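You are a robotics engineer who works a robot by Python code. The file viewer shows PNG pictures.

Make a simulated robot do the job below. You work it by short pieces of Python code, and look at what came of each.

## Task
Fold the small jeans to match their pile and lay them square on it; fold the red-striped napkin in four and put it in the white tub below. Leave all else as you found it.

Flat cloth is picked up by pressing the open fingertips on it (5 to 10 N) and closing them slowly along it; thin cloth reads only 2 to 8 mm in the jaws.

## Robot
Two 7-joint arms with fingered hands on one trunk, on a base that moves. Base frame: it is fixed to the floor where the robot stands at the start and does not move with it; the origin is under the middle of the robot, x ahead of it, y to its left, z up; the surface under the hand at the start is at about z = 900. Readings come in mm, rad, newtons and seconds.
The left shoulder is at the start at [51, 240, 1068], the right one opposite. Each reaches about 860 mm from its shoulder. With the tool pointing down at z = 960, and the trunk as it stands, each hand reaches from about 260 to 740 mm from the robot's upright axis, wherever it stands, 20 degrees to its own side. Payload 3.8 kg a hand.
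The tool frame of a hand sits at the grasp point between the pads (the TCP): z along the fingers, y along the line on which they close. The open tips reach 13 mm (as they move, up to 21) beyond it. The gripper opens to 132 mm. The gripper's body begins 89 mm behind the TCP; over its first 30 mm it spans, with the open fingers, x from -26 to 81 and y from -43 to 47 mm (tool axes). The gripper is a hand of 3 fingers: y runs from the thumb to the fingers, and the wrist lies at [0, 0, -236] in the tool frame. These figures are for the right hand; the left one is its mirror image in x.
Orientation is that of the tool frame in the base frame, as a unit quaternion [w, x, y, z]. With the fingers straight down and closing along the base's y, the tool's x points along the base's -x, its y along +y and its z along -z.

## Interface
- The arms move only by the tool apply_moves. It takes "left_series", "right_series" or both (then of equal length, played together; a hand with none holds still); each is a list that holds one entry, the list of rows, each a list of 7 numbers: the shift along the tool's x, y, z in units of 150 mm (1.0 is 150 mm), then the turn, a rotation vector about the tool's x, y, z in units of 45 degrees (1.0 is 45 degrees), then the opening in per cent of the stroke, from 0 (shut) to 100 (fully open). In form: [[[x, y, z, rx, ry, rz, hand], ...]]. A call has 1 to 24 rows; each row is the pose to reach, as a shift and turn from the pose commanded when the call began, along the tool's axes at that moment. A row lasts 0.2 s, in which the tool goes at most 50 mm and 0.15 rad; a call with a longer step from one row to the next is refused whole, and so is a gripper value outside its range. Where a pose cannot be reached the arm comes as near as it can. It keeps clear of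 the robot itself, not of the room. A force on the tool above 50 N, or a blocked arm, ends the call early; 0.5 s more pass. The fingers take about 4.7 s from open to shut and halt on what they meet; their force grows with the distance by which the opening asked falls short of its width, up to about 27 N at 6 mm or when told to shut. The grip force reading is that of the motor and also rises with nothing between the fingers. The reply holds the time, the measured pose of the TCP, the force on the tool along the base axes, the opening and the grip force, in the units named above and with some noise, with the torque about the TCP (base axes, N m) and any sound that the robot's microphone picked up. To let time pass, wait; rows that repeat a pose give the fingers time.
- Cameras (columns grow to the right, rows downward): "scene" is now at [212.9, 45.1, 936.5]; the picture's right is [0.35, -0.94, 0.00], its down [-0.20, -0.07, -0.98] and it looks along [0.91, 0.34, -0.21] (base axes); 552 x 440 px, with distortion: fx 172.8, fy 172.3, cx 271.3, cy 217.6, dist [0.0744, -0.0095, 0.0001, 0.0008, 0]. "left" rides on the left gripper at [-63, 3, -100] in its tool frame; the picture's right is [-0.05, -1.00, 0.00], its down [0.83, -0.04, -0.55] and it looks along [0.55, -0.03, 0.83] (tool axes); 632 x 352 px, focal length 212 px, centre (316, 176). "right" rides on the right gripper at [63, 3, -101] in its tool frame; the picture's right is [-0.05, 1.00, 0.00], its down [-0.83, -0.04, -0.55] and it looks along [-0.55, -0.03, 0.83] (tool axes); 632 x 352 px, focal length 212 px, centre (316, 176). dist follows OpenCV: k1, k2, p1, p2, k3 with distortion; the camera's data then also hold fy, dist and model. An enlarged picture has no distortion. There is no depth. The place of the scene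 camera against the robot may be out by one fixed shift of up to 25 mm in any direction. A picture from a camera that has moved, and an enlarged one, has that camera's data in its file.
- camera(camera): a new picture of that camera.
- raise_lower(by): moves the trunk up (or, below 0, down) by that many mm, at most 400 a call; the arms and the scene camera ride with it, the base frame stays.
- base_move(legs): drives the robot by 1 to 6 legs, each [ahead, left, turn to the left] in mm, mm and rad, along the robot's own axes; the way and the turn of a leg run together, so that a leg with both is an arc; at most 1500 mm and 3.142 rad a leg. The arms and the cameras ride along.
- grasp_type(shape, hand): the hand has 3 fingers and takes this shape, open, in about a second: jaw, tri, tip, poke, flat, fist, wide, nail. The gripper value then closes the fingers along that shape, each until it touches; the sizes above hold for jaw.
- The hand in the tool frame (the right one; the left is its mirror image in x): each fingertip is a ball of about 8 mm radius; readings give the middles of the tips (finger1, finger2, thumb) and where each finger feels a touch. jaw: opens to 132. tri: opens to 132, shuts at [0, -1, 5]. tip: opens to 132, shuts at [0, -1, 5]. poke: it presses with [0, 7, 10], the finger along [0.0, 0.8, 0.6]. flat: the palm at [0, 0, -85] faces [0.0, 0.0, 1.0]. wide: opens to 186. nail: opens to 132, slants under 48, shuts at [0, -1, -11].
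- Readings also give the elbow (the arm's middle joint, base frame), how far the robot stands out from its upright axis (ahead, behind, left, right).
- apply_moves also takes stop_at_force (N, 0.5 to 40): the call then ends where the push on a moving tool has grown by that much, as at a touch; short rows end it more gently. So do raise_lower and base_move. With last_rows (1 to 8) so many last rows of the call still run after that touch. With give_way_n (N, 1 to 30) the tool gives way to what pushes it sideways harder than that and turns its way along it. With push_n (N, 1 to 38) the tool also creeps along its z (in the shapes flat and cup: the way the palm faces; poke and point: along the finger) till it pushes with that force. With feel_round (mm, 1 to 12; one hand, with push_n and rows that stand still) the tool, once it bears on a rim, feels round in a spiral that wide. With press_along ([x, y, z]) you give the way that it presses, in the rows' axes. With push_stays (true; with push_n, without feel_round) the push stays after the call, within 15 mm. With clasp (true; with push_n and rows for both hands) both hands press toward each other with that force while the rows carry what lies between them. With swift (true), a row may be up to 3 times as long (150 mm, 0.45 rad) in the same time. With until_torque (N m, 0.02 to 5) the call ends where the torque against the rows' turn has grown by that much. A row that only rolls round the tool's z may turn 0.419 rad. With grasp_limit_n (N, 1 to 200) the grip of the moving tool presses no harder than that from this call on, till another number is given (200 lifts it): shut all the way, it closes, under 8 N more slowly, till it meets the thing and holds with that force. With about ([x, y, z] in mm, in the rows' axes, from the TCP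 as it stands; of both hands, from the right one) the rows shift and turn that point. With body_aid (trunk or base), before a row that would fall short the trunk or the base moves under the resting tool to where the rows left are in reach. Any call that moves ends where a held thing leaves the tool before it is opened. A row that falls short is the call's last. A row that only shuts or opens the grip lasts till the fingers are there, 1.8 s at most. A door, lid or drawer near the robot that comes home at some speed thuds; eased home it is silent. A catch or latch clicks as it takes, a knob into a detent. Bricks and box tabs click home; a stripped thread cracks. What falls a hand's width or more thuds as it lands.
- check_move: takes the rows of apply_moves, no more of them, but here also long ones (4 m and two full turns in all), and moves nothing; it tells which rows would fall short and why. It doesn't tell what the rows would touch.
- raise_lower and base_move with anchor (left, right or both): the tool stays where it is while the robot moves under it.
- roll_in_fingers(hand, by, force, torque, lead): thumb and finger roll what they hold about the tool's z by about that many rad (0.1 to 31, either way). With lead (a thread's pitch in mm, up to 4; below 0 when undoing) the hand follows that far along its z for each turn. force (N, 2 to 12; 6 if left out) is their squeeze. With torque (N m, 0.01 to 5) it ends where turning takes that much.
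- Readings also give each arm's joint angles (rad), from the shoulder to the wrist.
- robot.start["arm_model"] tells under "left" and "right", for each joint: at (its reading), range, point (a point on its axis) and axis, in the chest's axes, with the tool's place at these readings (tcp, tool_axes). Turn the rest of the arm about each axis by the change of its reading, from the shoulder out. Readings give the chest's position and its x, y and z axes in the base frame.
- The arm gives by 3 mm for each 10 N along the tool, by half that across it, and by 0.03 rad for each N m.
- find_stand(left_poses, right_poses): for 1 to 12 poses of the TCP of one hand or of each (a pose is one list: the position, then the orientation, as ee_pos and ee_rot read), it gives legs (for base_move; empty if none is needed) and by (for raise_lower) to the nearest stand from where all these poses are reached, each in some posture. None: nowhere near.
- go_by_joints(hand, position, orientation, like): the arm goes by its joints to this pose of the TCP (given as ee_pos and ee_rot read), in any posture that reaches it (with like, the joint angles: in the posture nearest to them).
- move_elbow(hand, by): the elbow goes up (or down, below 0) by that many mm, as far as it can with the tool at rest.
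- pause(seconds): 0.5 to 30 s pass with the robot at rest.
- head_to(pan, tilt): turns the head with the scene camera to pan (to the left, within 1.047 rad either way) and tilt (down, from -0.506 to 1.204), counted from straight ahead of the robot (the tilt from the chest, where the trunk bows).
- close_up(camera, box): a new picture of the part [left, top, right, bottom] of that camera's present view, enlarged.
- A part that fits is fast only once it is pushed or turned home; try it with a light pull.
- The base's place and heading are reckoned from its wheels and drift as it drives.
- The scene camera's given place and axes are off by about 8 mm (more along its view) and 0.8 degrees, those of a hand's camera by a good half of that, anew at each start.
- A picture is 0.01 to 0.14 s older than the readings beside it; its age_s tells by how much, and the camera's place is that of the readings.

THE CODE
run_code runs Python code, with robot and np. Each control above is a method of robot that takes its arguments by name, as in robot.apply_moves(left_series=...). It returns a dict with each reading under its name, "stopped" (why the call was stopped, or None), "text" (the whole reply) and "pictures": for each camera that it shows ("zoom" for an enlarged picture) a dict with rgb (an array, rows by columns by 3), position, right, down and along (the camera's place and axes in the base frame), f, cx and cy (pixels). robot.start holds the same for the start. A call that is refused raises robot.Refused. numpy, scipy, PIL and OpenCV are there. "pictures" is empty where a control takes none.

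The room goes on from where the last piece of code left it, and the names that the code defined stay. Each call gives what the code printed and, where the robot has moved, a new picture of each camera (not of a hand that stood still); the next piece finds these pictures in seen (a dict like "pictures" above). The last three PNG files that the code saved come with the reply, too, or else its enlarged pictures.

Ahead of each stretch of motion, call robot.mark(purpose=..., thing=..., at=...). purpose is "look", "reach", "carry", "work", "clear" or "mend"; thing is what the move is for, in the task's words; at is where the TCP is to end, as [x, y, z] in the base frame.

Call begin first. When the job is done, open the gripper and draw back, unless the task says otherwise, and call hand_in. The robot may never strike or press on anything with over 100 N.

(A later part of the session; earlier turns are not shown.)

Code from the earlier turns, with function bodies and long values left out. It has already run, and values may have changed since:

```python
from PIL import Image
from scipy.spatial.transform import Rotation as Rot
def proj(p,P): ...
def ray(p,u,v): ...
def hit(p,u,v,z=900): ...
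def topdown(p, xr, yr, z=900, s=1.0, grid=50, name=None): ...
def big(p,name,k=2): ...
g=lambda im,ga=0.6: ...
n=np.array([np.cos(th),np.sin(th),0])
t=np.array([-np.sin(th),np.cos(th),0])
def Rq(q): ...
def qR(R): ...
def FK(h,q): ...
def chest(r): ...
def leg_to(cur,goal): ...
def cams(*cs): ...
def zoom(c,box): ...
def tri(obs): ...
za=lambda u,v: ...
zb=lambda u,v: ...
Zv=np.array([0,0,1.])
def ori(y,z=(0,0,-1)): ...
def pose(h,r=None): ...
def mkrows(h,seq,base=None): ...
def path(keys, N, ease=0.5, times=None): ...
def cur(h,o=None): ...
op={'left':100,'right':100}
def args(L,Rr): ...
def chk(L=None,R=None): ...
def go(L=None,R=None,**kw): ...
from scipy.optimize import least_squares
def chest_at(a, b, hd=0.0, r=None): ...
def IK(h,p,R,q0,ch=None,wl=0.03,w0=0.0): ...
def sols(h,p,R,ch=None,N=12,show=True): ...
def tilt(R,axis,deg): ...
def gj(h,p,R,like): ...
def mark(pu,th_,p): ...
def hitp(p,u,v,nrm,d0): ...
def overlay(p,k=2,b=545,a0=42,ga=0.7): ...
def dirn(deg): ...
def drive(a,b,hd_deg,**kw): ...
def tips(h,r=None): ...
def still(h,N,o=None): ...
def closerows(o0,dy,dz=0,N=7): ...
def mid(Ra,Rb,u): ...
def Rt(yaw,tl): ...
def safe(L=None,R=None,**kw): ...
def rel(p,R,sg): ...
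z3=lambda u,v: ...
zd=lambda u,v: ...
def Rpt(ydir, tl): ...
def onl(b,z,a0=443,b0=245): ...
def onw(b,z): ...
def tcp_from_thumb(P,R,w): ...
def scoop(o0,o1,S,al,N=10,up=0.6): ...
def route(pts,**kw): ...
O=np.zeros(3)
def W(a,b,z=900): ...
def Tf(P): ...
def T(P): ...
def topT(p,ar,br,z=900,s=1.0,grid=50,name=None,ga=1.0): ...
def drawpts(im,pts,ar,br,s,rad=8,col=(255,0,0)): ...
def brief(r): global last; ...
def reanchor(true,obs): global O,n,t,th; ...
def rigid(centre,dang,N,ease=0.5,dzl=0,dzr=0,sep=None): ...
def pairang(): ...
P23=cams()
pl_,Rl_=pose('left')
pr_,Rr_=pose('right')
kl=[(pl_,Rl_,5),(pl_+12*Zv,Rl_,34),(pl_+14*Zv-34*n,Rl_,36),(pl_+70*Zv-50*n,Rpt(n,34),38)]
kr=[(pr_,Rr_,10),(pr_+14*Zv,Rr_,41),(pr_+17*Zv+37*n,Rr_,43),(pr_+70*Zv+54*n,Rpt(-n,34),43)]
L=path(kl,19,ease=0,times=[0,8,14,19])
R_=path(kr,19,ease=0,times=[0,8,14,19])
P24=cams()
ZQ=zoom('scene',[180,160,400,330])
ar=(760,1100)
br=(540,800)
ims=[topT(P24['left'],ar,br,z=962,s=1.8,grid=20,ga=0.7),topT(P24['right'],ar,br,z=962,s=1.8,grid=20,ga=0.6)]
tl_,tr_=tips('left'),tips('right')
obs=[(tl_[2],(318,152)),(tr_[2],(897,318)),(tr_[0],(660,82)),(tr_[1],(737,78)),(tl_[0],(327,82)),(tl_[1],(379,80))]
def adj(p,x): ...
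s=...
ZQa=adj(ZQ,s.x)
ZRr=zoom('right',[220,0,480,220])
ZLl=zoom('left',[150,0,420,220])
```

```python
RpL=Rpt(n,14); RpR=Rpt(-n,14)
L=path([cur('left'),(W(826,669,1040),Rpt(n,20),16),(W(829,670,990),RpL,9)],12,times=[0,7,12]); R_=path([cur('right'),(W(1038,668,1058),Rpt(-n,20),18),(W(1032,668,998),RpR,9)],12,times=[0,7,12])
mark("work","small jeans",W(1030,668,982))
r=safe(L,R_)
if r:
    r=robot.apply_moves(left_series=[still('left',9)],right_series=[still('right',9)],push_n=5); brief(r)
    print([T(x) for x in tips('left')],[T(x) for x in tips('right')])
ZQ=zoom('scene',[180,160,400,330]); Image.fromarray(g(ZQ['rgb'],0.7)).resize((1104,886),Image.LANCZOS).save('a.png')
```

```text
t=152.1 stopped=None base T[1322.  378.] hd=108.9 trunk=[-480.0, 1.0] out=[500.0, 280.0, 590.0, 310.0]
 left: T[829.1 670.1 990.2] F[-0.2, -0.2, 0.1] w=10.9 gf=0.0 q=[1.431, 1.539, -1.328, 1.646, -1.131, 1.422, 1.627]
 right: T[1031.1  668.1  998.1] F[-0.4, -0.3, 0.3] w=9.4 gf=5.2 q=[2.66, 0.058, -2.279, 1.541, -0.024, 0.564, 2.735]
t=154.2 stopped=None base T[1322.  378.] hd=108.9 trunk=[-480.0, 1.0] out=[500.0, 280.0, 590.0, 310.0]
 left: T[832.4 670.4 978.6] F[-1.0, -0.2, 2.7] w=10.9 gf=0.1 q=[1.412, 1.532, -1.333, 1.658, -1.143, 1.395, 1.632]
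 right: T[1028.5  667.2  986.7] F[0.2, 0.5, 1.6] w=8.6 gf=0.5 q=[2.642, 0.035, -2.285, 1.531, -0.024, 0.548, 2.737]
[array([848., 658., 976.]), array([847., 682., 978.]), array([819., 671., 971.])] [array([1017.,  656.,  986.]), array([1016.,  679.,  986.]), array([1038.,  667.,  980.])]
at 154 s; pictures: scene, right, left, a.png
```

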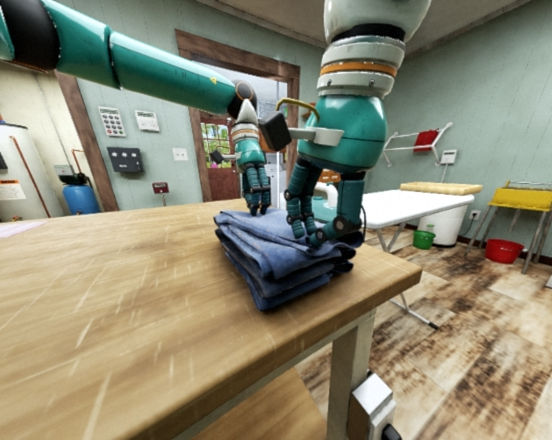

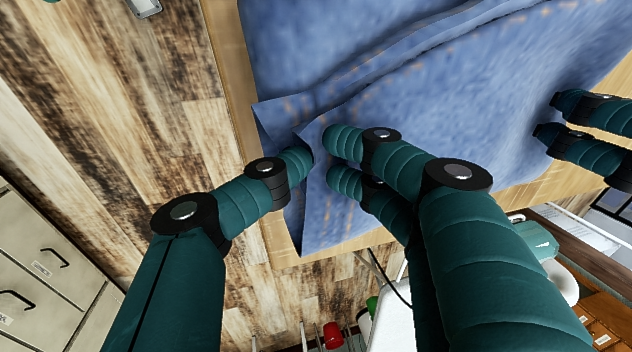

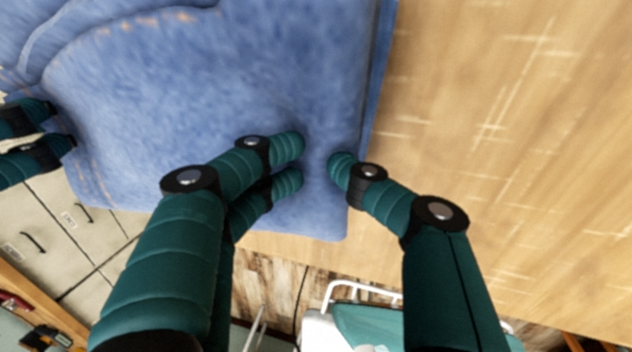

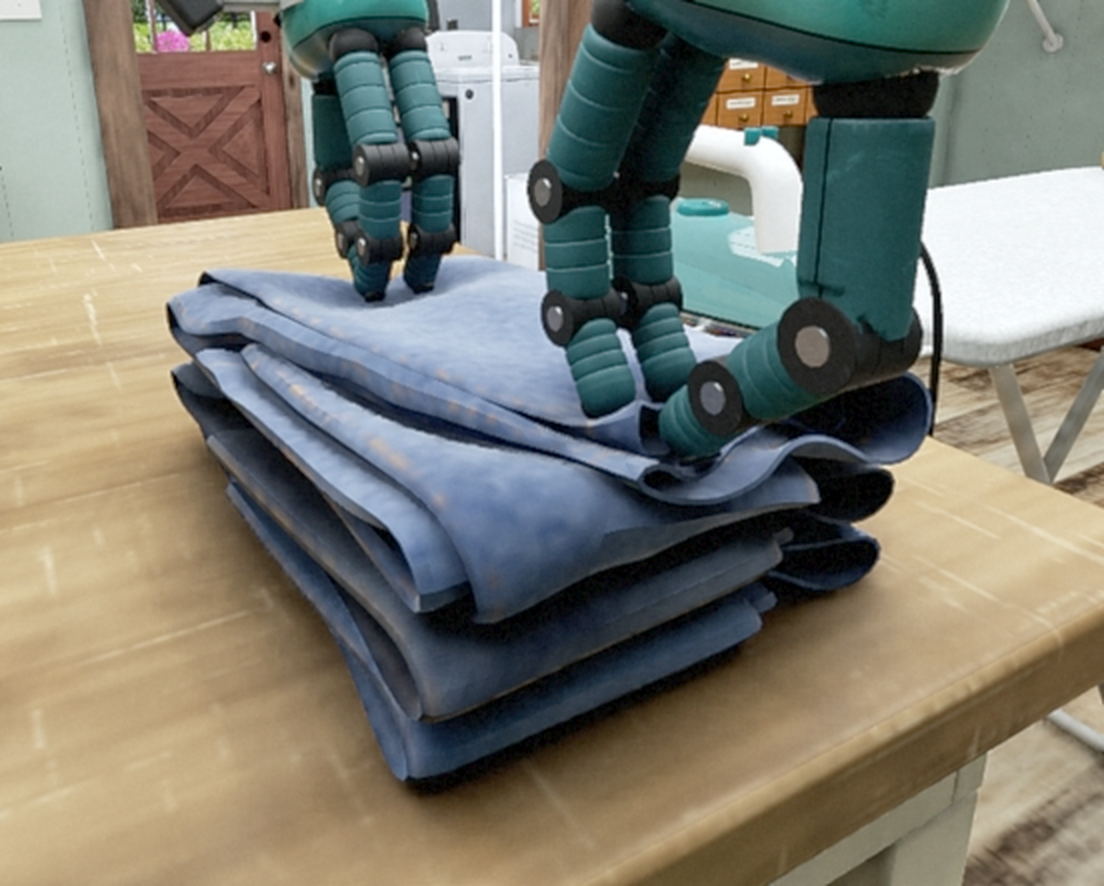

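```python
pl_,Rl_=pose('left'); pr_,Rr_=pose('right')
kl=[(pl_,Rl_,9),(pl_-3*Zv,Rl_,9),(pl_+12*Zv,Rl_,13),(pl_+100*Zv-10*n,Rl_,24)]
kr=[(pr_,Rr_,9),(pr_-4*Zv,Rr_,9),(pr_+10*Zv+6*n,Rr_,15),(pr_+95*Zv+25*n,Rr_,24)]
L=path(kl,12,ease=0,times=[0,3,7,12]); R_=path(kr,12,ease=0,times=[0,3,7,12])
mark("clear","small jeans",R_[-1][0])
r=safe(L,R_)
P25=cams(); ZQ=zoom('scene',[180,160,400,330]); Image.fromarray(g(ZQ['rgb'],0.7)).resize((1104,886),Image.LANCZOS).save('a.png')
ar=(760,1100);br=(540,800)
ims=[topT(P25['left'],ar,br,z=968,s=1.8,grid=20,ga=0.7),topT(P25['right'],ar,br,z=968,s=1.8,grid=20,ga=0.6)]
Image.fromarray(np.hstack(ims)).save('b.png')
```

```text
t=157.1 stopped=None base T[1322.  378.] hd=108.9 trunk=[-480.0, 1.0] out=[500.0, 280.0, 590.0, 310.0]
 left: T[ 822.8  670.1 1077.3] F[-0.1, 0.1, 0.2] w=30.8 gf=0.0 q=[1.56, 1.548, -1.246, 1.562, -1.084, 1.646, 1.648]
 right: T[1053.3  667.9 1082. ] F[0.0, 0.3, 0.0] w=30.8 gf=0.1 q=[2.793, 0.208, -2.265, 1.59, -0.009, 0.716, 2.721]
at 157 s; pictures: scene, right, left, a.png, b.png
```

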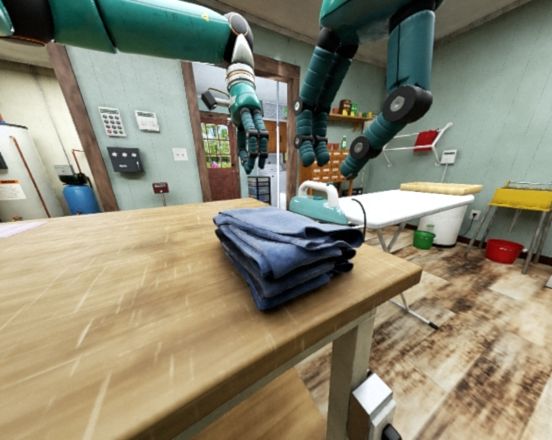

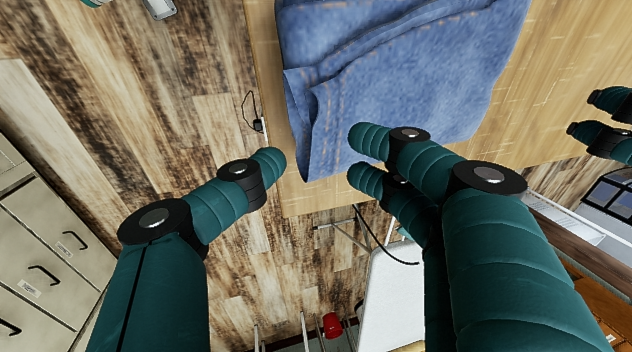

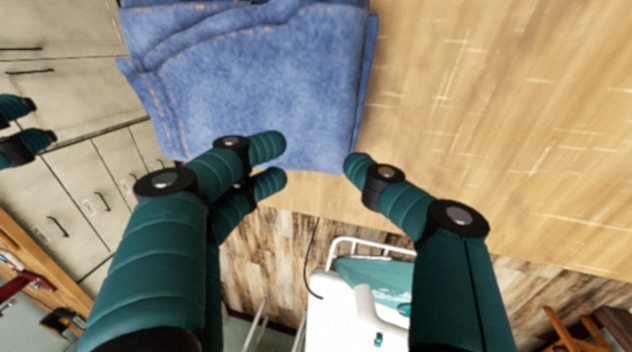

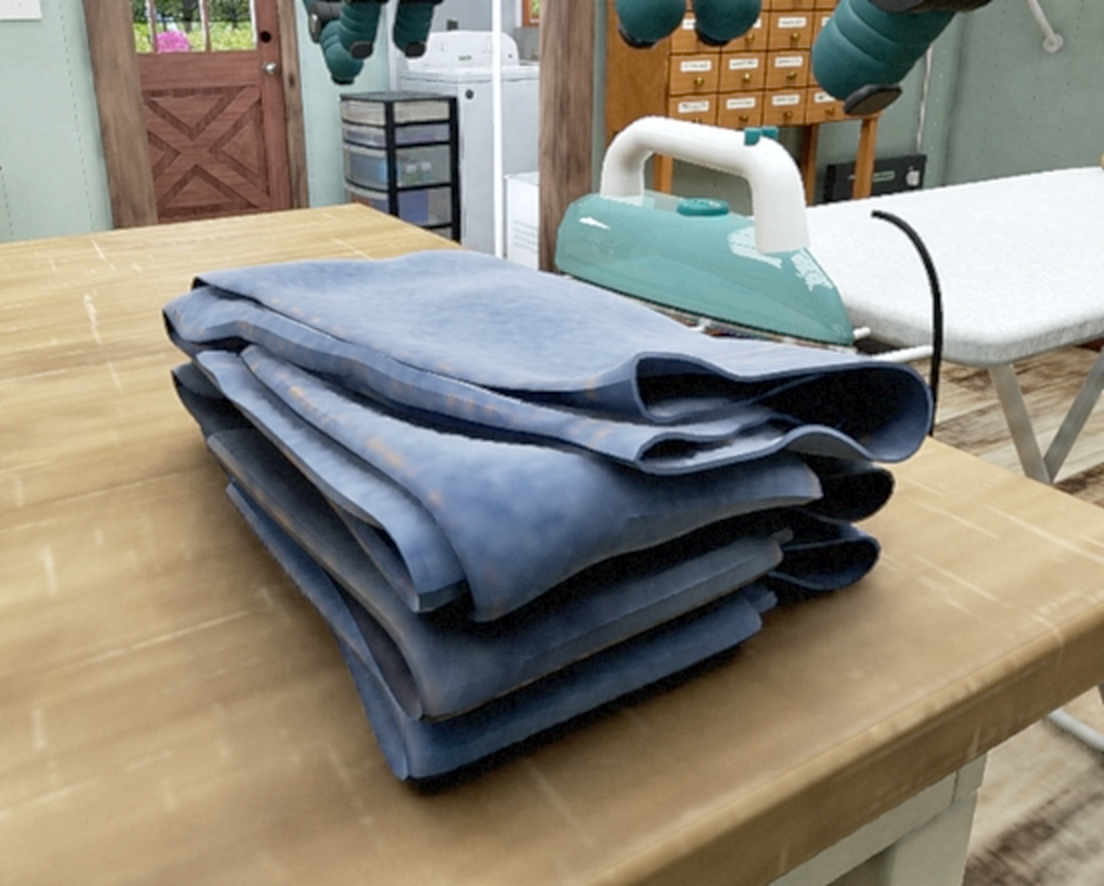

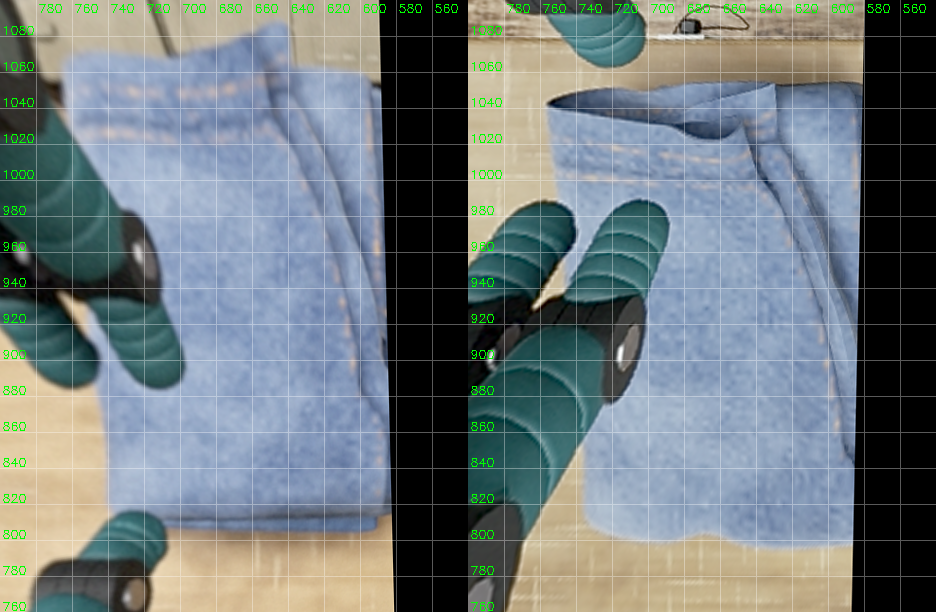

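```python
def RB(x,y,z):
    bx,by,h=last['robot x, y, heading']; f=np.array([np.cos(h),np.sin(h),0]); l=np.array([-np.sin(h),np.cos(h),0])
    return np.array([bx,by,0])+x*f+y*l+z*Zv
def fwd():
    h=last['robot x, y, heading'][2]; return np.array([np.cos(h),np.sin(h),0])
mark("reach","red-striped napkin",W(500,-300,1100))
L=path([cur('left'),(RB(480,150,1100),ori(-fwd()),24)],18); R_=path([cur('right'),(RB(480,-150,1100),ori(-fwd()),24)],18)
r=safe(L,R_)
if r:
    r=route([(1440,100,90),(1440,-760,90),(1250,-1080,90),(289,-1080,90)])
    r=robot.head_to(pan=0.0,tilt=0.45); brief(r)
    P26=cams(); big(P26['scene'],'a.png')
```

```text
t=161.2 stopped=None base T[1322.  378.] hd=108.9 trunk=[-480.0, 1.0] out=[540.0, 280.0, 450.0, 420.0]
 left: T[1025.4  784.7 1100.1] F[-0.1, -0.4, -0.1] w=30.8 gf=0.1 q=[1.785, 0.97, -1.22, 1.587, -1.325, 1.728, 1.038]
 right: T[1308.2  881.5 1100.2] F[0.0, 0.0, 0.3] w=30.8 gf=0.0 q=[2.354, 0.915, -2.105, 1.569, -0.829, 1.262, 0.77]
[[-2.953e+02 -7.075e+01 -3.300e-01]
 [-8.600e+02 -0.000e+00  0.000e+00]
 [-3.200e+02  1.900e+02  0.000e+00]
 [-0.000e+00  9.610e+02  0.000e+00]]
t=177.5 stopped=None base T[  301. -1060.] hd=91.3 trunk=[-480.0, 1.0] out=[540.0, 280.0, 450.0, 410.0]
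 left: T[ 137.4 -587.7 1099.9] F[-0.2, -0.1, -0.1] w=30.8 gf=0.0 q=[1.785, 0.97, -1.22, 1.587, -1.325, 1.728, 1.038]
 right: T[ 436.3 -579.4 1100.5] F[0.2, 0.0, 0.0] w=30.8 gf=0.0 q=[2.354, 0.915, -2.105, 1.569, -0.829, 1.262, 0.771]
t=179.0 stopped=None base T[  301. -1060.] hd=91.3 trunk=[-480.0, 1.0] out=[540.0, 280.0, 450.0, 420.0]
 left: T[ 138.  -587.6 1100. ] F[0.0, -0.3, -0.1] w=30.8 gf=0.0 q=[1.785, 0.97, -1.22, 1.587, -1.325, 1.728, 1.038]
 right: T[ 436.7 -579.4 1099.9] F[0.1, 0.1, 0.1] w=30.8 gf=0.0 q=[2.354, 0.915, -2.105, 1.569, -0.829, 1.262, 0.771]
at 179 s; pictures: scene, right, left, a.png
```

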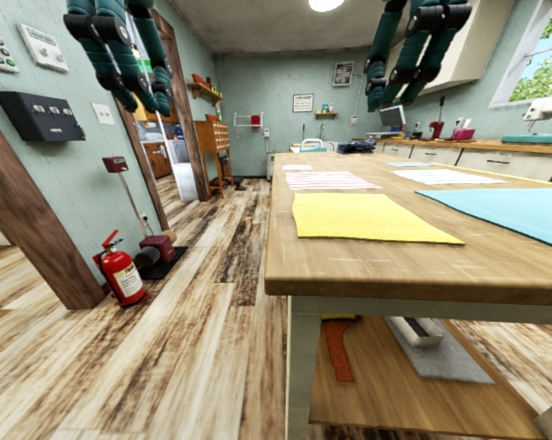

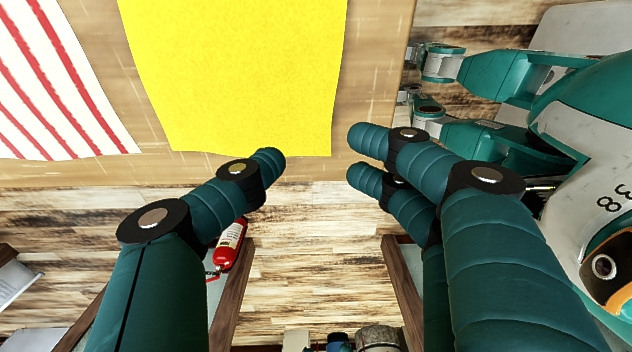

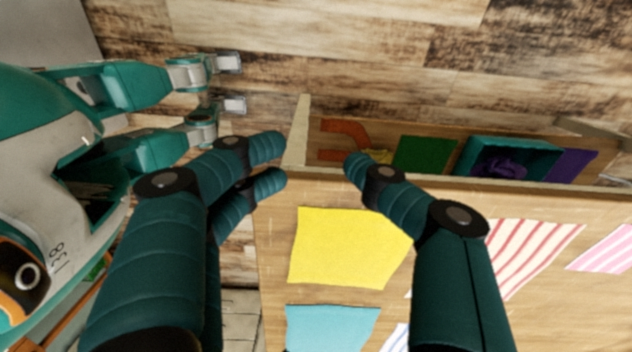

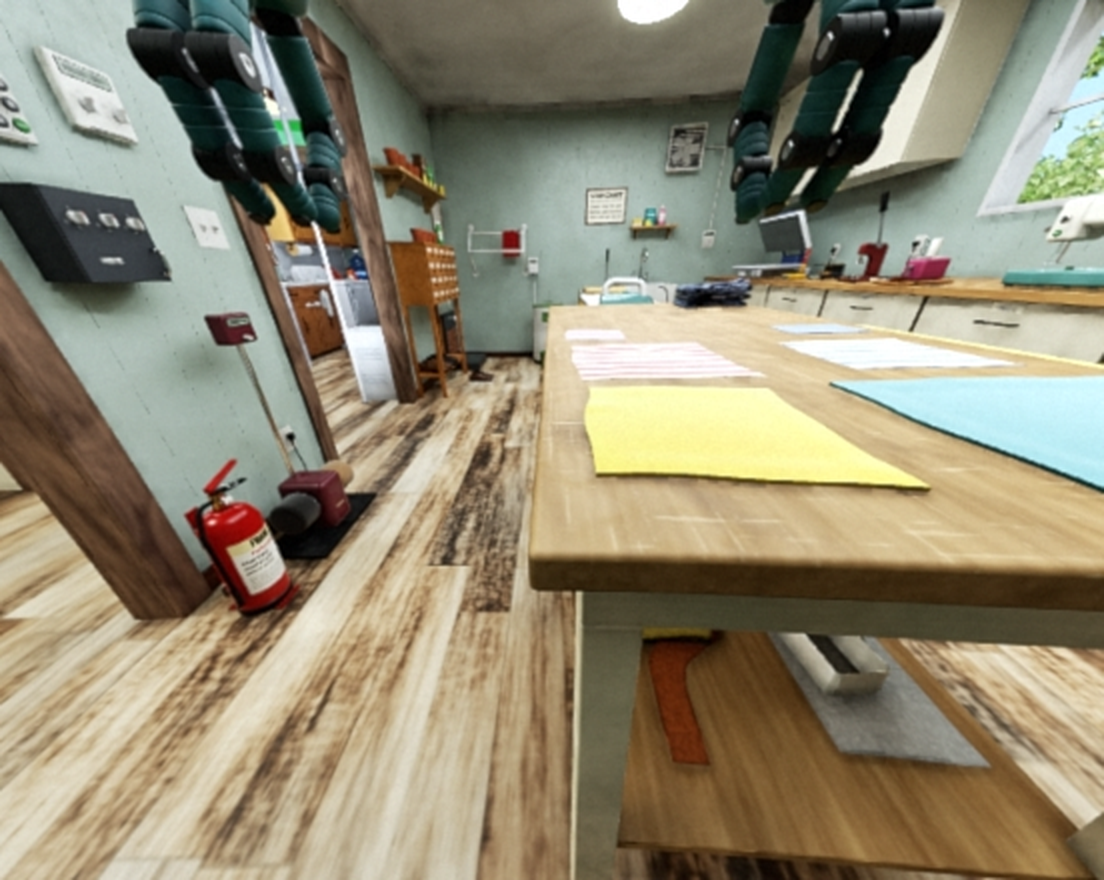

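```python
pr=P26['right']
for nm,uv in [('yellow near right',(331,156)),('yellow near left',(172,151)),('napkin near right',(141,153)),('front edge',(0,187)),('front edge',(330,181)),('right edge',(415,0)),('right edge',(396,120))]:
    print(nm,T(hit(pr,*uv,900)))
print('extinguisher',T(hit(P26['scene'],275/2,605/2,0)),'polisher mat',T(hit(P26['scene'],325/2,557/2,0)))
```

```text
yellow near right [ 337. -602.  900.]
yellow near left [ 352. -351.  900.]
napkin near right [ 349. -300.  900.]
front edge [289. -21. 900.]
front edge [ 287. -601.  900.]
right edge [ 529. -691.  900.]
right edge [ 394. -696.  900.]
extinguisher [-638.    9.    0.] polisher mat [-601.  221.    0.]
at 179 s; pictures: none, as the robot has not moved
```

```python
mark("reach","red-striped napkin",W(545,-307,1100))
r=route([(-60,-700,0),(62,-157,0)])
P27=cams()
ar=(280,700);br=(-380,60)
ims=[topT(P27['left'],ar,br,z=900,s=1.4,grid=20),topT(P27['right'],ar,br,z=900,s=1.4,grid=20)]
Image.fromarray(np.hstack(ims)).save('a.png')
```

```text
[[  5.43 567.76  -1.59]
 [122.   543.     0.  ]]
t=189.4 stopped=None base T[  71. -173.] hd=-0.8 trunk=[-480.0, 1.0] out=[540.0, 280.0, 450.0, 420.0]
 left: T[ 551.3  -28.3 1100.1] F[-0.2, 0.1, -0.1] w=30.8 gf=0.2 q=[1.785, 0.97, -1.22, 1.587, -1.325, 1.728, 1.038]
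 right: T[ 550.4 -327.3 1100.1] F[0.2, -0.1, 0.2] w=30.8 gf=0.0 q=[2.354, 0.915, -2.105, 1.569, -0.829, 1.262, 0.771]
 cut short: leg 1
at 189 s; pictures: scene, right, left, a.png
```

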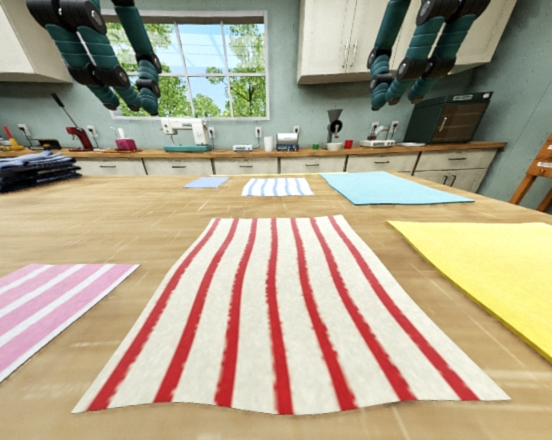

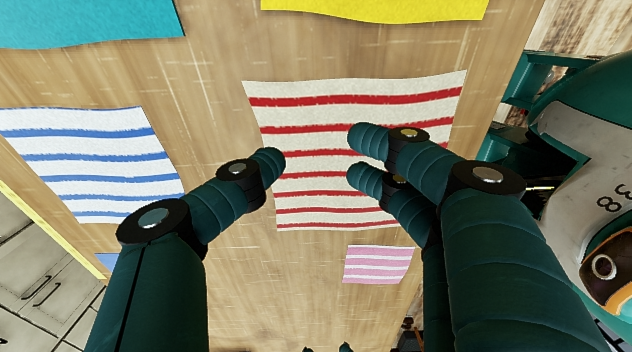

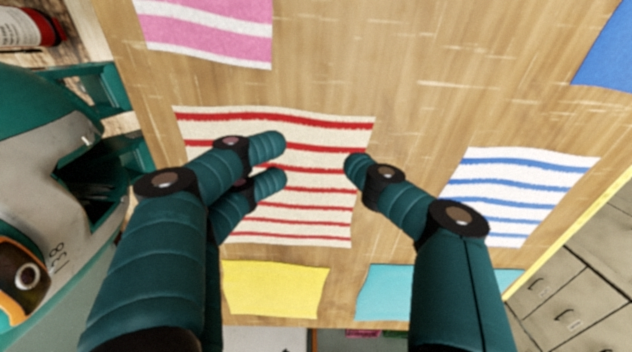

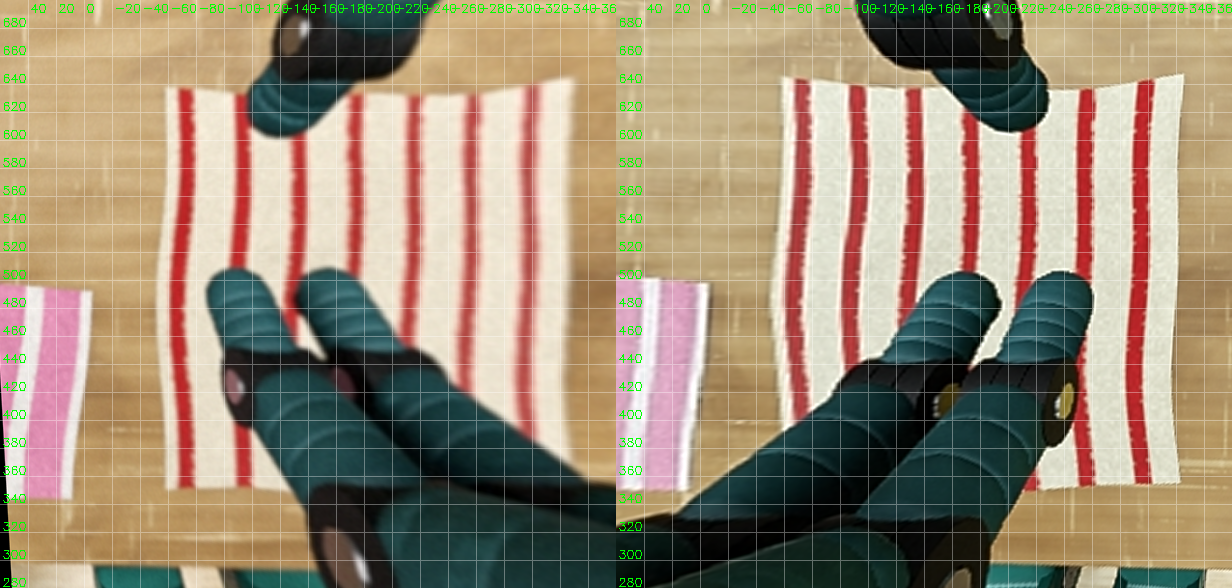

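```python
RN=tilt(ori(-n),t,1.0)
NL=W(620,-83,0); NR=W(627,-320,0)
mark("reach","red-striped napkin",NR+914*Zv)
r=safe(path([cur('left'),(NL+935*Zv,RN,24)],8),path([cur('right'),(NR+935*Zv,RN,24)],8))
P28=cams('left','right')
ar=(540,700)
a=drawpts(topT(P28['left'],ar,(-170,-10),z=902,s=3.5,grid=20),tips('left'),ar,(-170,-10),3.5)
b=drawpts(topT(P28['right'],ar,(-400,-240),z=902,s=3.5,grid=20),tips('right'),ar,(-400,-240),3.5)
Image.fromarray(np.hstack([a,b])).save('a.png')
```

```text
t=191.5 stopped=None base T[  71. -173.] hd=-0.8 trunk=[-480.0, 1.0] out=[620.0, 280.0, 380.0, 370.0]
 left: T[620.6 -82.5 935.2] F[0.1, 0.0, -0.1] w=30.8 gf=0.0 q=[1.597, 0.646, -1.342, 1.22, -1.525, 1.497, 0.906]
 right: T[ 627.2 -320.1  935.2] F[0.5, -0.3, 0.2] w=30.8 gf=0.1 q=[1.984, 0.66, -2.126, 1.223, -0.888, 1.084, 0.648]
at 191 s; pictures: scene, right, left, a.png
```

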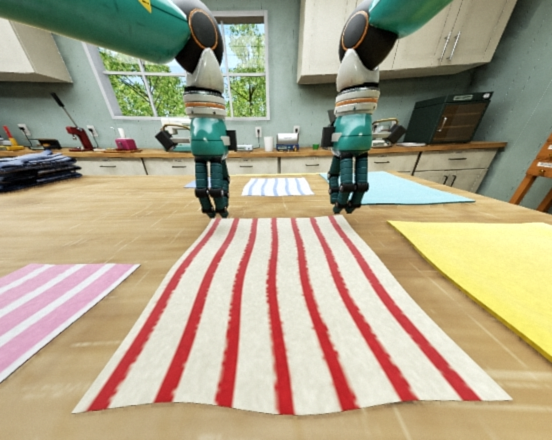

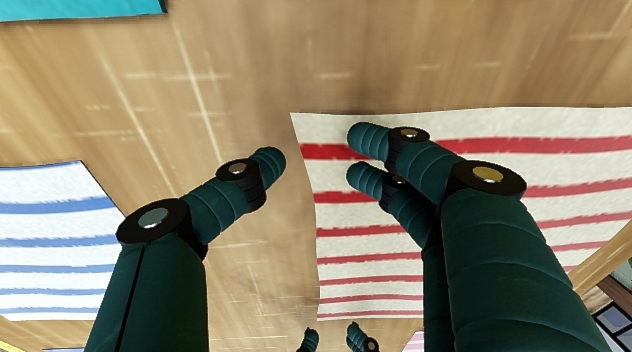

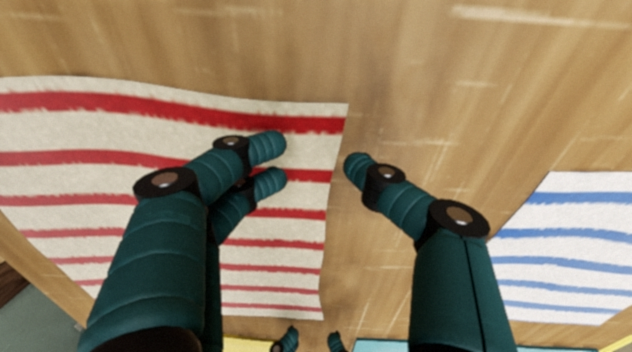

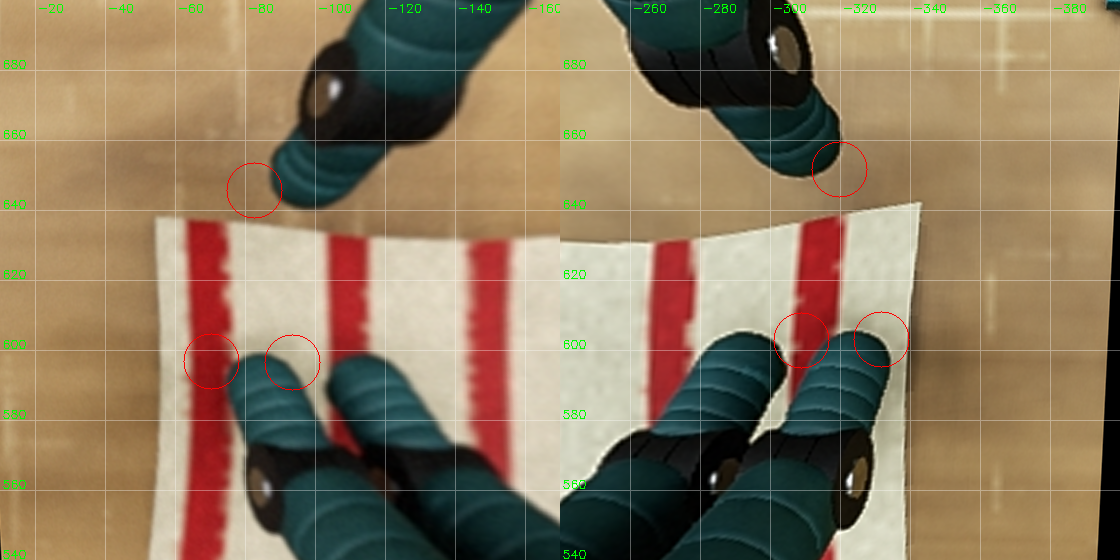

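```python
NL=W(618.5,-81,0); NR=W(621.5,-316,0)
r=safe(path([cur('left'),(NL+920*Zv,RN,24)],3),path([cur('right'),(NR+919*Zv,RN,24)],3))
r=robot.apply_moves(left_series=[still('left',7)],right_series=[still('right',7)],push_n=6); brief(r)
print([l for l in r['text'].split('\n') if 'touch' in l],[T(x) for x in tips('left')],[T(x) for x in tips('right')])
if min(r['left_ft_force'][2],r['right_ft_force'][2])>3:
    mark("work","red-striped napkin",NR+914*Zv-9*n)
    r=robot.apply_moves(left_series=[closerows(24,9,1.0)],right_series=[closerows(24,9,1.0)],push_n=6); op.update(left=0,right=0); brief(r)
    print(r['left_fingertips'],r['right_fingertips'])
Image.fromarray(np.hstack([zoom('left',[230,90,410,230])['rgb'],zoom('right',[230,90,410,230])['rgb']])).save('a.png')
```

```text
t=192.5 stopped=None base T[  71. -173.] hd=-0.8 trunk=[-480.0, 1.0] out=[610.0, 280.0, 380.0, 360.0]
 left: T[618.5 -81.1 920. ] F[0.0, 0.1, 0.0] w=30.8 gf=0.1 q=[1.574, 0.644, -1.353, 1.229, -1.539, 1.475, 0.911]
 right: T[ 621.2 -315.3  918.4] F[0.3, -0.1, 0.2] w=30.8 gf=0.1 q=[1.969, 0.648, -2.133, 1.246, -0.904, 1.047, 0.675]
t=194.4 stopped=None base T[  71. -173.] hd=-0.8 trunk=[-480.0, 1.0] out=[610.0, 280.0, 380.0, 360.0]
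 left: T[617.6 -81.3 914.9] F[0.0, 0.5, 5.0] w=32.4 gf=0.0 q=[1.567, 0.642, -1.354, 1.232, -1.548, 1.464, 0.915]
 right: T[ 621.4 -315.2  914.7] F[-0.1, 0.3, 5.5] w=32.0 gf=0.0 q=[1.96, 0.644, -2.133, 1.243, -0.909, 1.038, 0.675]
['left_touch: [-, -, [3.3, -27.6, 14.2]]', 'right_touch: [-, -, [0.5, -26.5, 14.6]]'] [array([594., -69., 909.]), array([593., -92., 910.]), array([643., -81., 911.])] [array([ 598., -328.,  910.]), array([ 598., -303.,  910.]), array([ 646., -315.,  911.])]
t=196.9 stopped=None base T[  71. -173.] hd=-0.8 trunk=[-480.0, 1.0] out=[600.0, 280.0, 390.0, 370.0]
 left: T[608.8 -81.4 912.2] F[0.6, 0.4, 4.3] w=10.1 gf=26.8 q=[1.56, 0.661, -1.356, 1.285, -1.552, 1.459, 0.948]
 right: T[ 611.7 -315.5  911.9] F[-0.7, -0.2, 3.5] w=1.6 gf=27.4 q=[1.974, 0.66, -2.142, 1.299, -0.922, 1.016, 0.705]
[[-11.7, 7.3, 1.8], [12.0, 6.3, 2.0], [0.2, -2.5, -2.4]] [[12.5, -1.2, 2.4], [-11.9, 3.1, 0.6], [0.2, -3.2, 0.0]]
at 197 s; pictures: scene, right, left, a.png
```

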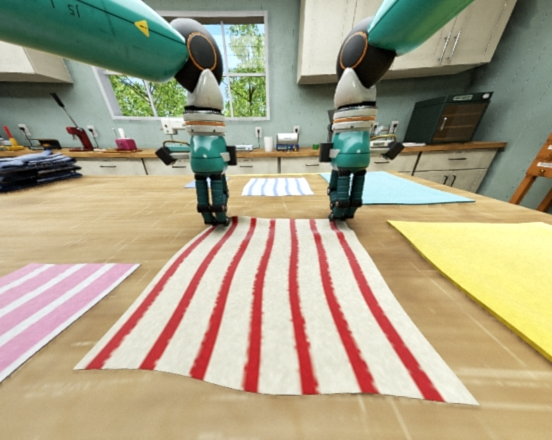

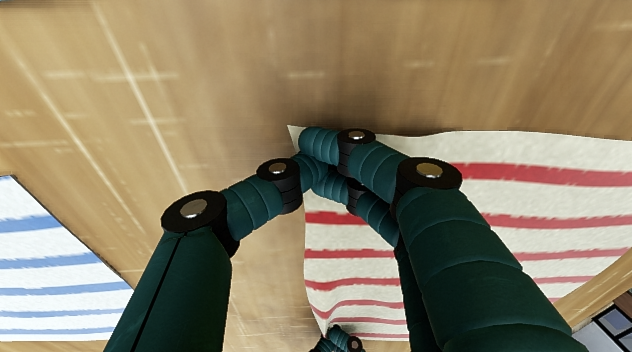

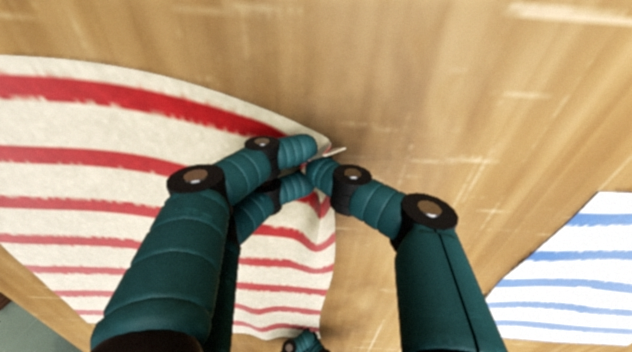

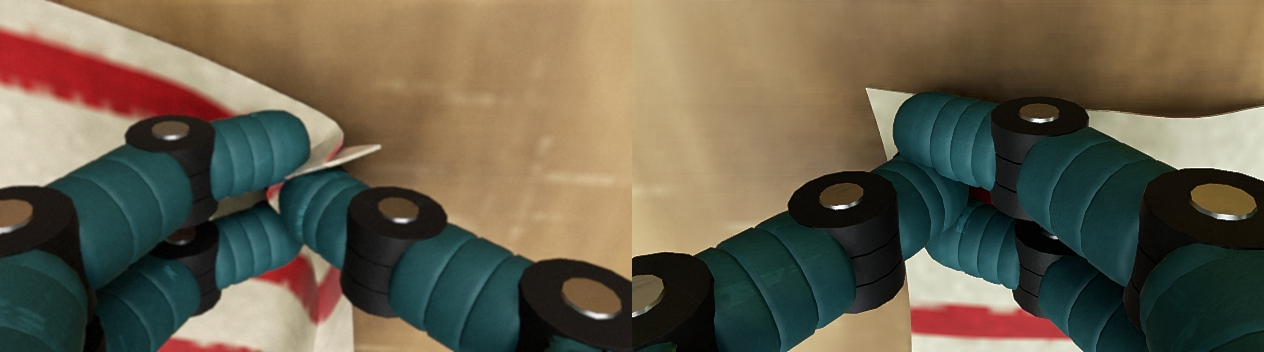

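```python
P29=cams()
def fixscene(p):
    q=dict(p); q['position']=p['position']-33*np.array([p['along'][0],p['along'][1],0])/np.linalg.norm(p['along'][:2]); return q
pr=P29['right']
for uv in[(288,125),(304,215),(305,290),(400,135),(470,131),(630,141)]: print(uv,T(hit(pr,*uv,902)))
ar=(300,700);br=(-380,0)
ims=[topT(P29['left'],ar,br,z=902,s=1.1,grid=20),topT(P29['right'],ar,br,z=902,s=1.1,grid=20),topT(P29['scene'],ar,br,z=902,s=1.1,grid=20)]
Image.fromarray(np.hstack(ims)).save('a.png')
for nm,uv in[('NL',(74,370)),('NR',(478,404))]: print(nm,T(hit(P29['scene'],*uv,902)))
for nm,uv in[('NL0',(72,412)),('NR0',(510,399)),('FL0',(212,218)),('FR0',(341,215))]: print(nm,T(hit(P27['scene'],*uv,902)))
```

```text
(288, 125) [ 626. -338.  902.]
(304, 215) [ 623. -271.  902.]
(305, 290) [ 630. -171.  902.]
(400, 135) [ 564. -329.  902.]
(470, 131) [ 524. -329.  902.]
(630, 141) [ 427. -317.  902.]
NL [380. -38. 902.]
NR [ 362. -304.  902.]
NL0 [360. -57. 902.]
NR0 [ 365. -327.  902.]
FL0 [628. -58. 902.]
FR0 [ 641. -327.  902.]
at 197 s; pictures: a.png
```

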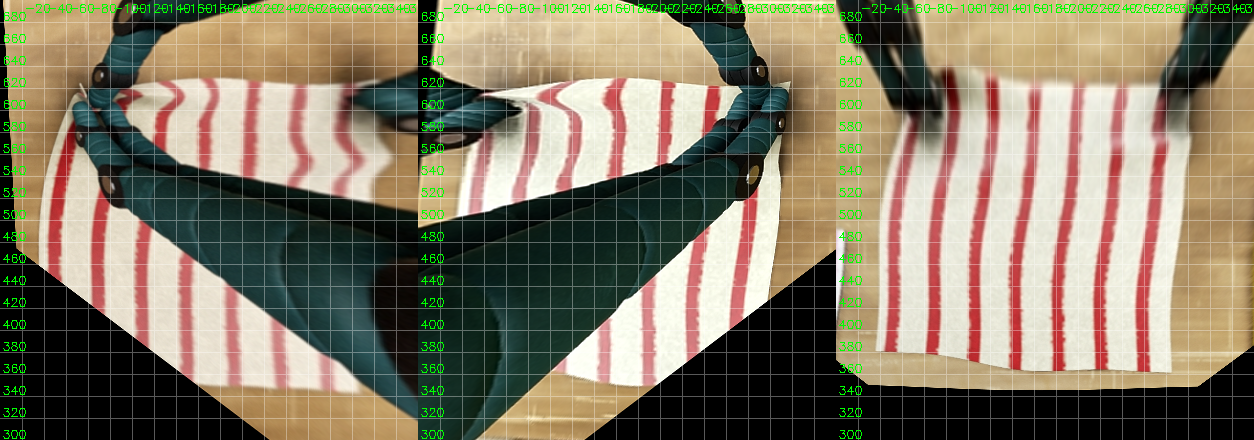

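```python
RN2=tilt(ori(-n),t,-0.3)
NR=W(596,-313,0)
mark("mend","red-striped napkin",NR+913*Zv)
p,R=pose('right')
k=[(p,R,0),(p+11*Zv,R,3),(NR+927*Zv,RN2,20),(NR+920*Zv,RN2,24)]
r=safe(None,path(k,9,ease=0,times=[0,2,7,9]))
r=robot.apply_moves(right_series=[still('right',7)],push_n=9); brief(r)
print([l for l in r['text'].split('\n') if 'touch' in l],[T(x) for x in tips('right')],r['right_moment'],r['right_fingertips'])
big(zoom('right',[230,90,410,230]),'a.png')
```

```text
t=199.1 stopped=None base T[  71. -173.] hd=-0.8 trunk=[-480.0, 1.0] out=[590.0, 280.0, 390.0, 380.0]
 left: T[608.9 -81.6 912.9] F[0.3, 0.3, 5.3] w=7.4 gf=27.2 q=[1.559, 0.661, -1.356, 1.285, -1.552, 1.459, 0.946]
 right: T[ 596.3 -313.1  919.7] F[0.4, -0.2, 0.0] w=32.0 gf=0.1 q=[2.021, 0.696, -2.159, 1.417, -0.955, 0.963, 0.778]
t=200.7 stopped=None base T[  71. -173.] hd=-0.8 trunk=[-480.0, 1.0] out=[590.0, 280.0, 390.0, 370.0]
 left: T[608.5 -81.6 912.8] F[1.0, 0.8, 6.9] w=7.4 gf=27.3 q=[1.559, 0.66, -1.356, 1.283, -1.552, 1.459, 0.946]
 right: T[ 596.7 -313.1  914.7] F[0.0, -1.8, 9.7] w=30.4 gf=0.2 q=[2.009, 0.691, -2.159, 1.41, -0.96, 0.958, 0.778]
[] [array([ 573., -326.,  909.]), array([ 573., -301.,  909.]), array([ 621., -313.,  912.])] [-0.01, 0.05, 0.0] [[12.4, 23.9, 5.6], [-12.1, 23.4, 5.2], [0.3, -23.8, 3.2]]
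at 201 s; pictures: scene, right, a.png
```

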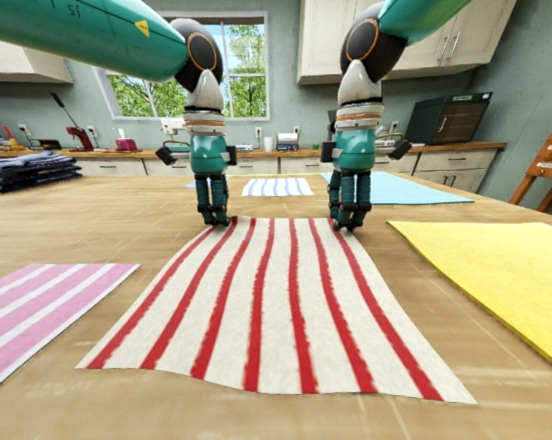

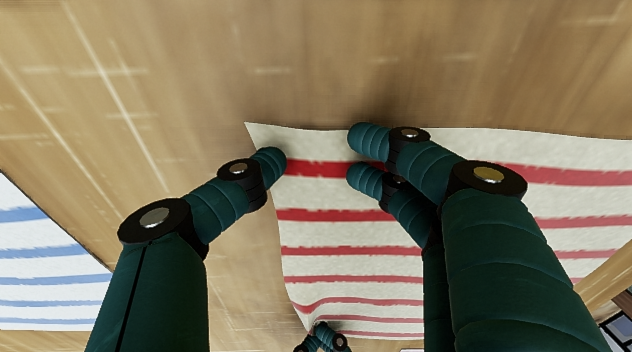

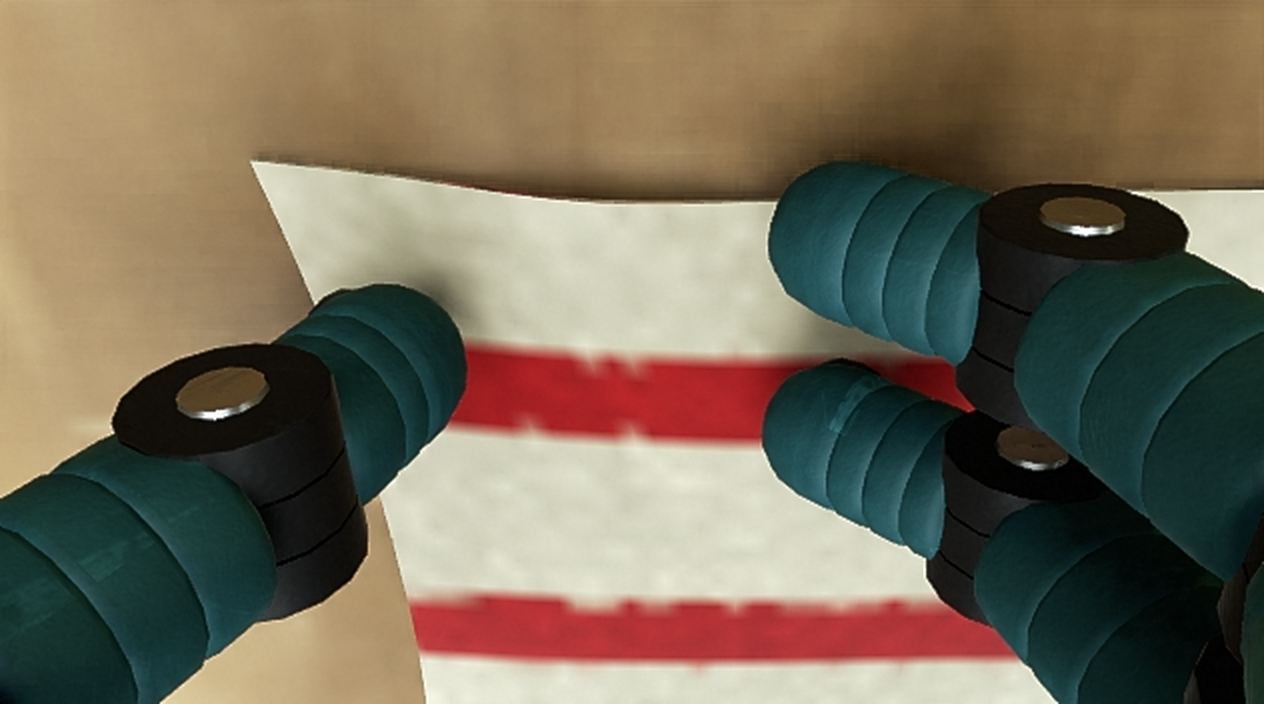

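```python
mark("work","red-striped napkin",NR+913*Zv)
r=robot.apply_moves(right_series=[closerows(24,0,1.5,N=8)],push_n=8); op.update(right=0); brief(r); print(r['right_fingertips'])
big(zoom('right',[230,90,410,230]),'a.png')
```

```text
t=205.1 stopped=None base T[  71. -173.] hd=-0.8 trunk=[-480.0, 1.0] out=[590.0, 280.0, 390.0, 370.0]
 left: T[608.6 -81.6 912.9] F[0.8, 0.2, 5.1] w=7.4 gf=27.7 q=[1.559, 0.661, -1.356, 1.285, -1.552, 1.459, 0.946]
 right: T[ 596.9 -312.4  911.8] F[-0.3, -0.1, 6.9] w=6.6 gf=27.0 q=[2.004, 0.689, -2.159, 1.41, -0.963, 0.951, 0.78]
[[12.4, 4.9, 2.5], [-11.9, 6.0, 2.7], [-0.6, -6.0, 0.3]]
at 205 s; pictures: scene, right, a.png
```

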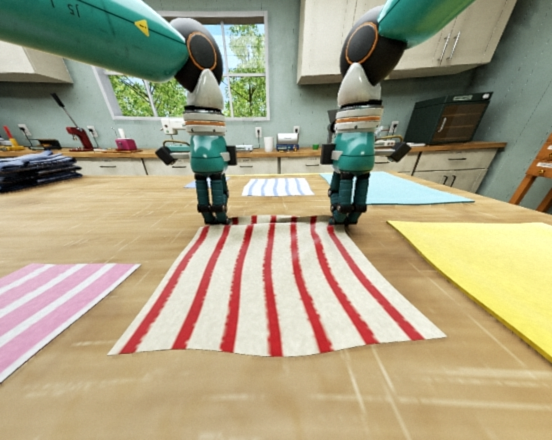

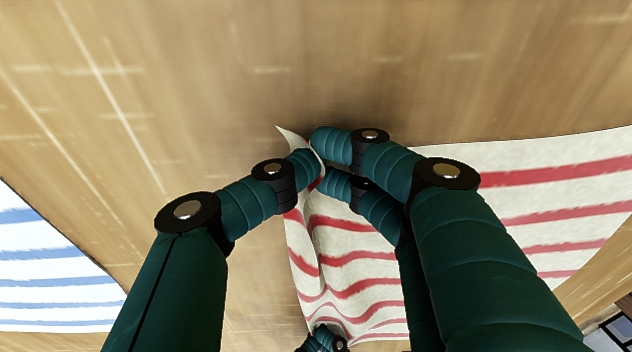

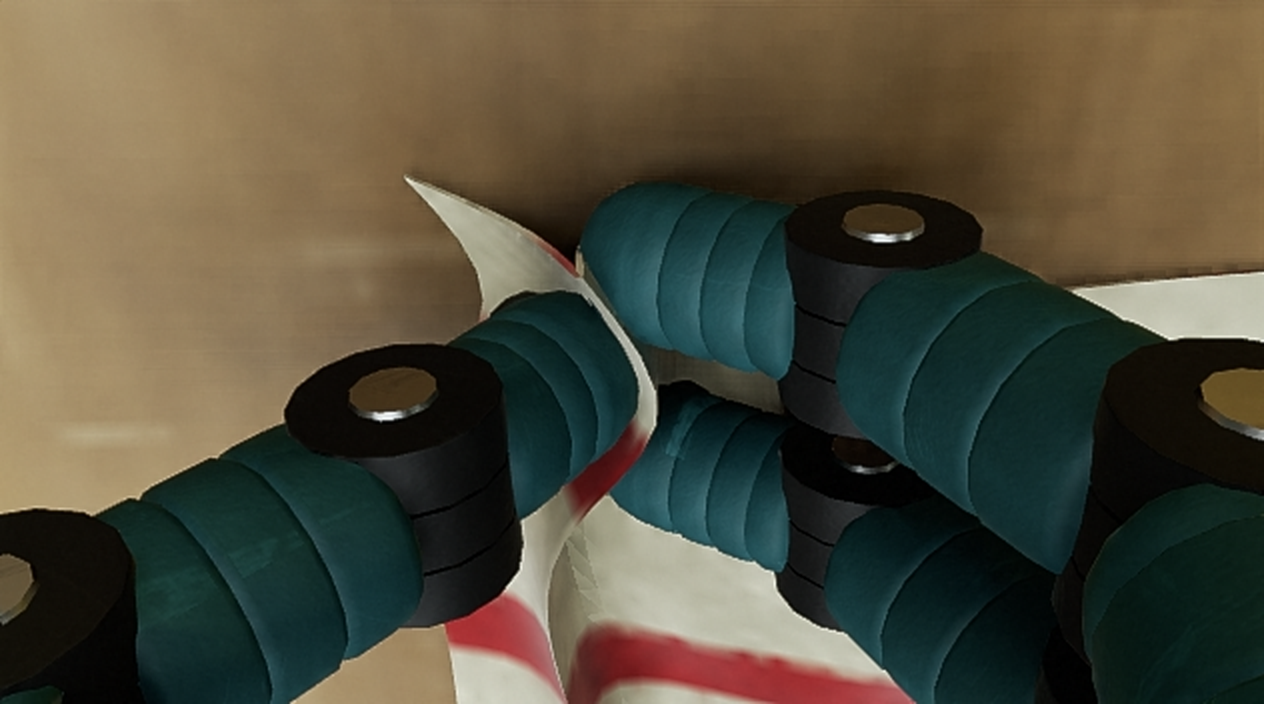

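```python
ps=cams('scene')['scene']
for nm,uv in[('NL',(107,354)),('NR',(446,336)),('mid',(290,357))]: print(nm,T(hit(ps,*uv,902)))
RV=ori(-n)
mark("work","red-striped napkin",W(430,-312,925))
kl=[cur('left'),(W(598,-81.5,948),RV,0),(W(570,-81.5,982),RV,0),(W(528,-81.5,995),RV,0)]
kr=[cur('right'),(W(590,-312,948),RV,0),(W(567,-312,982),RV,0),(W(528,-312,995),RV,0)]
r=safe(path(kl,9,times=[0,1,2,3]),path(kr,9,times=[0,1,2,3]))
P30=cams(); big(P30['scene'],'a.png')
Image.fromarray(np.vstack([zoom('left',[150,40,480,352])['rgb'],zoom('right',[150,40,480,352])['rgb']])).resize((948,1056),Image.LANCZOS).save('b.png')
```

```text
NL [389. -52. 902.]
NR [ 401. -322.  902.]
mid [ 383. -191.  902.]
t=207.5 stopped=None base T[  71. -173.] hd=-0.8 trunk=[-480.0, 1.0] out=[510.0, 280.0, 430.0, 400.0]
 left: T[528.7 -81.3 993. ] F[0.2, -0.4, -0.2] w=7.0 gf=26.9 q=[1.642, 0.85, -1.283, 1.712, -1.464, 1.557, 1.216]
 right: T[ 527.8 -312.4  991.6] F[0.4, 0.1, 0.0] w=6.2 gf=27.0 q=[2.232, 0.86, -2.159, 1.751, -0.972, 0.993, 0.935]
at 208 s; pictures: scene, right, left, a.png, b.png
```

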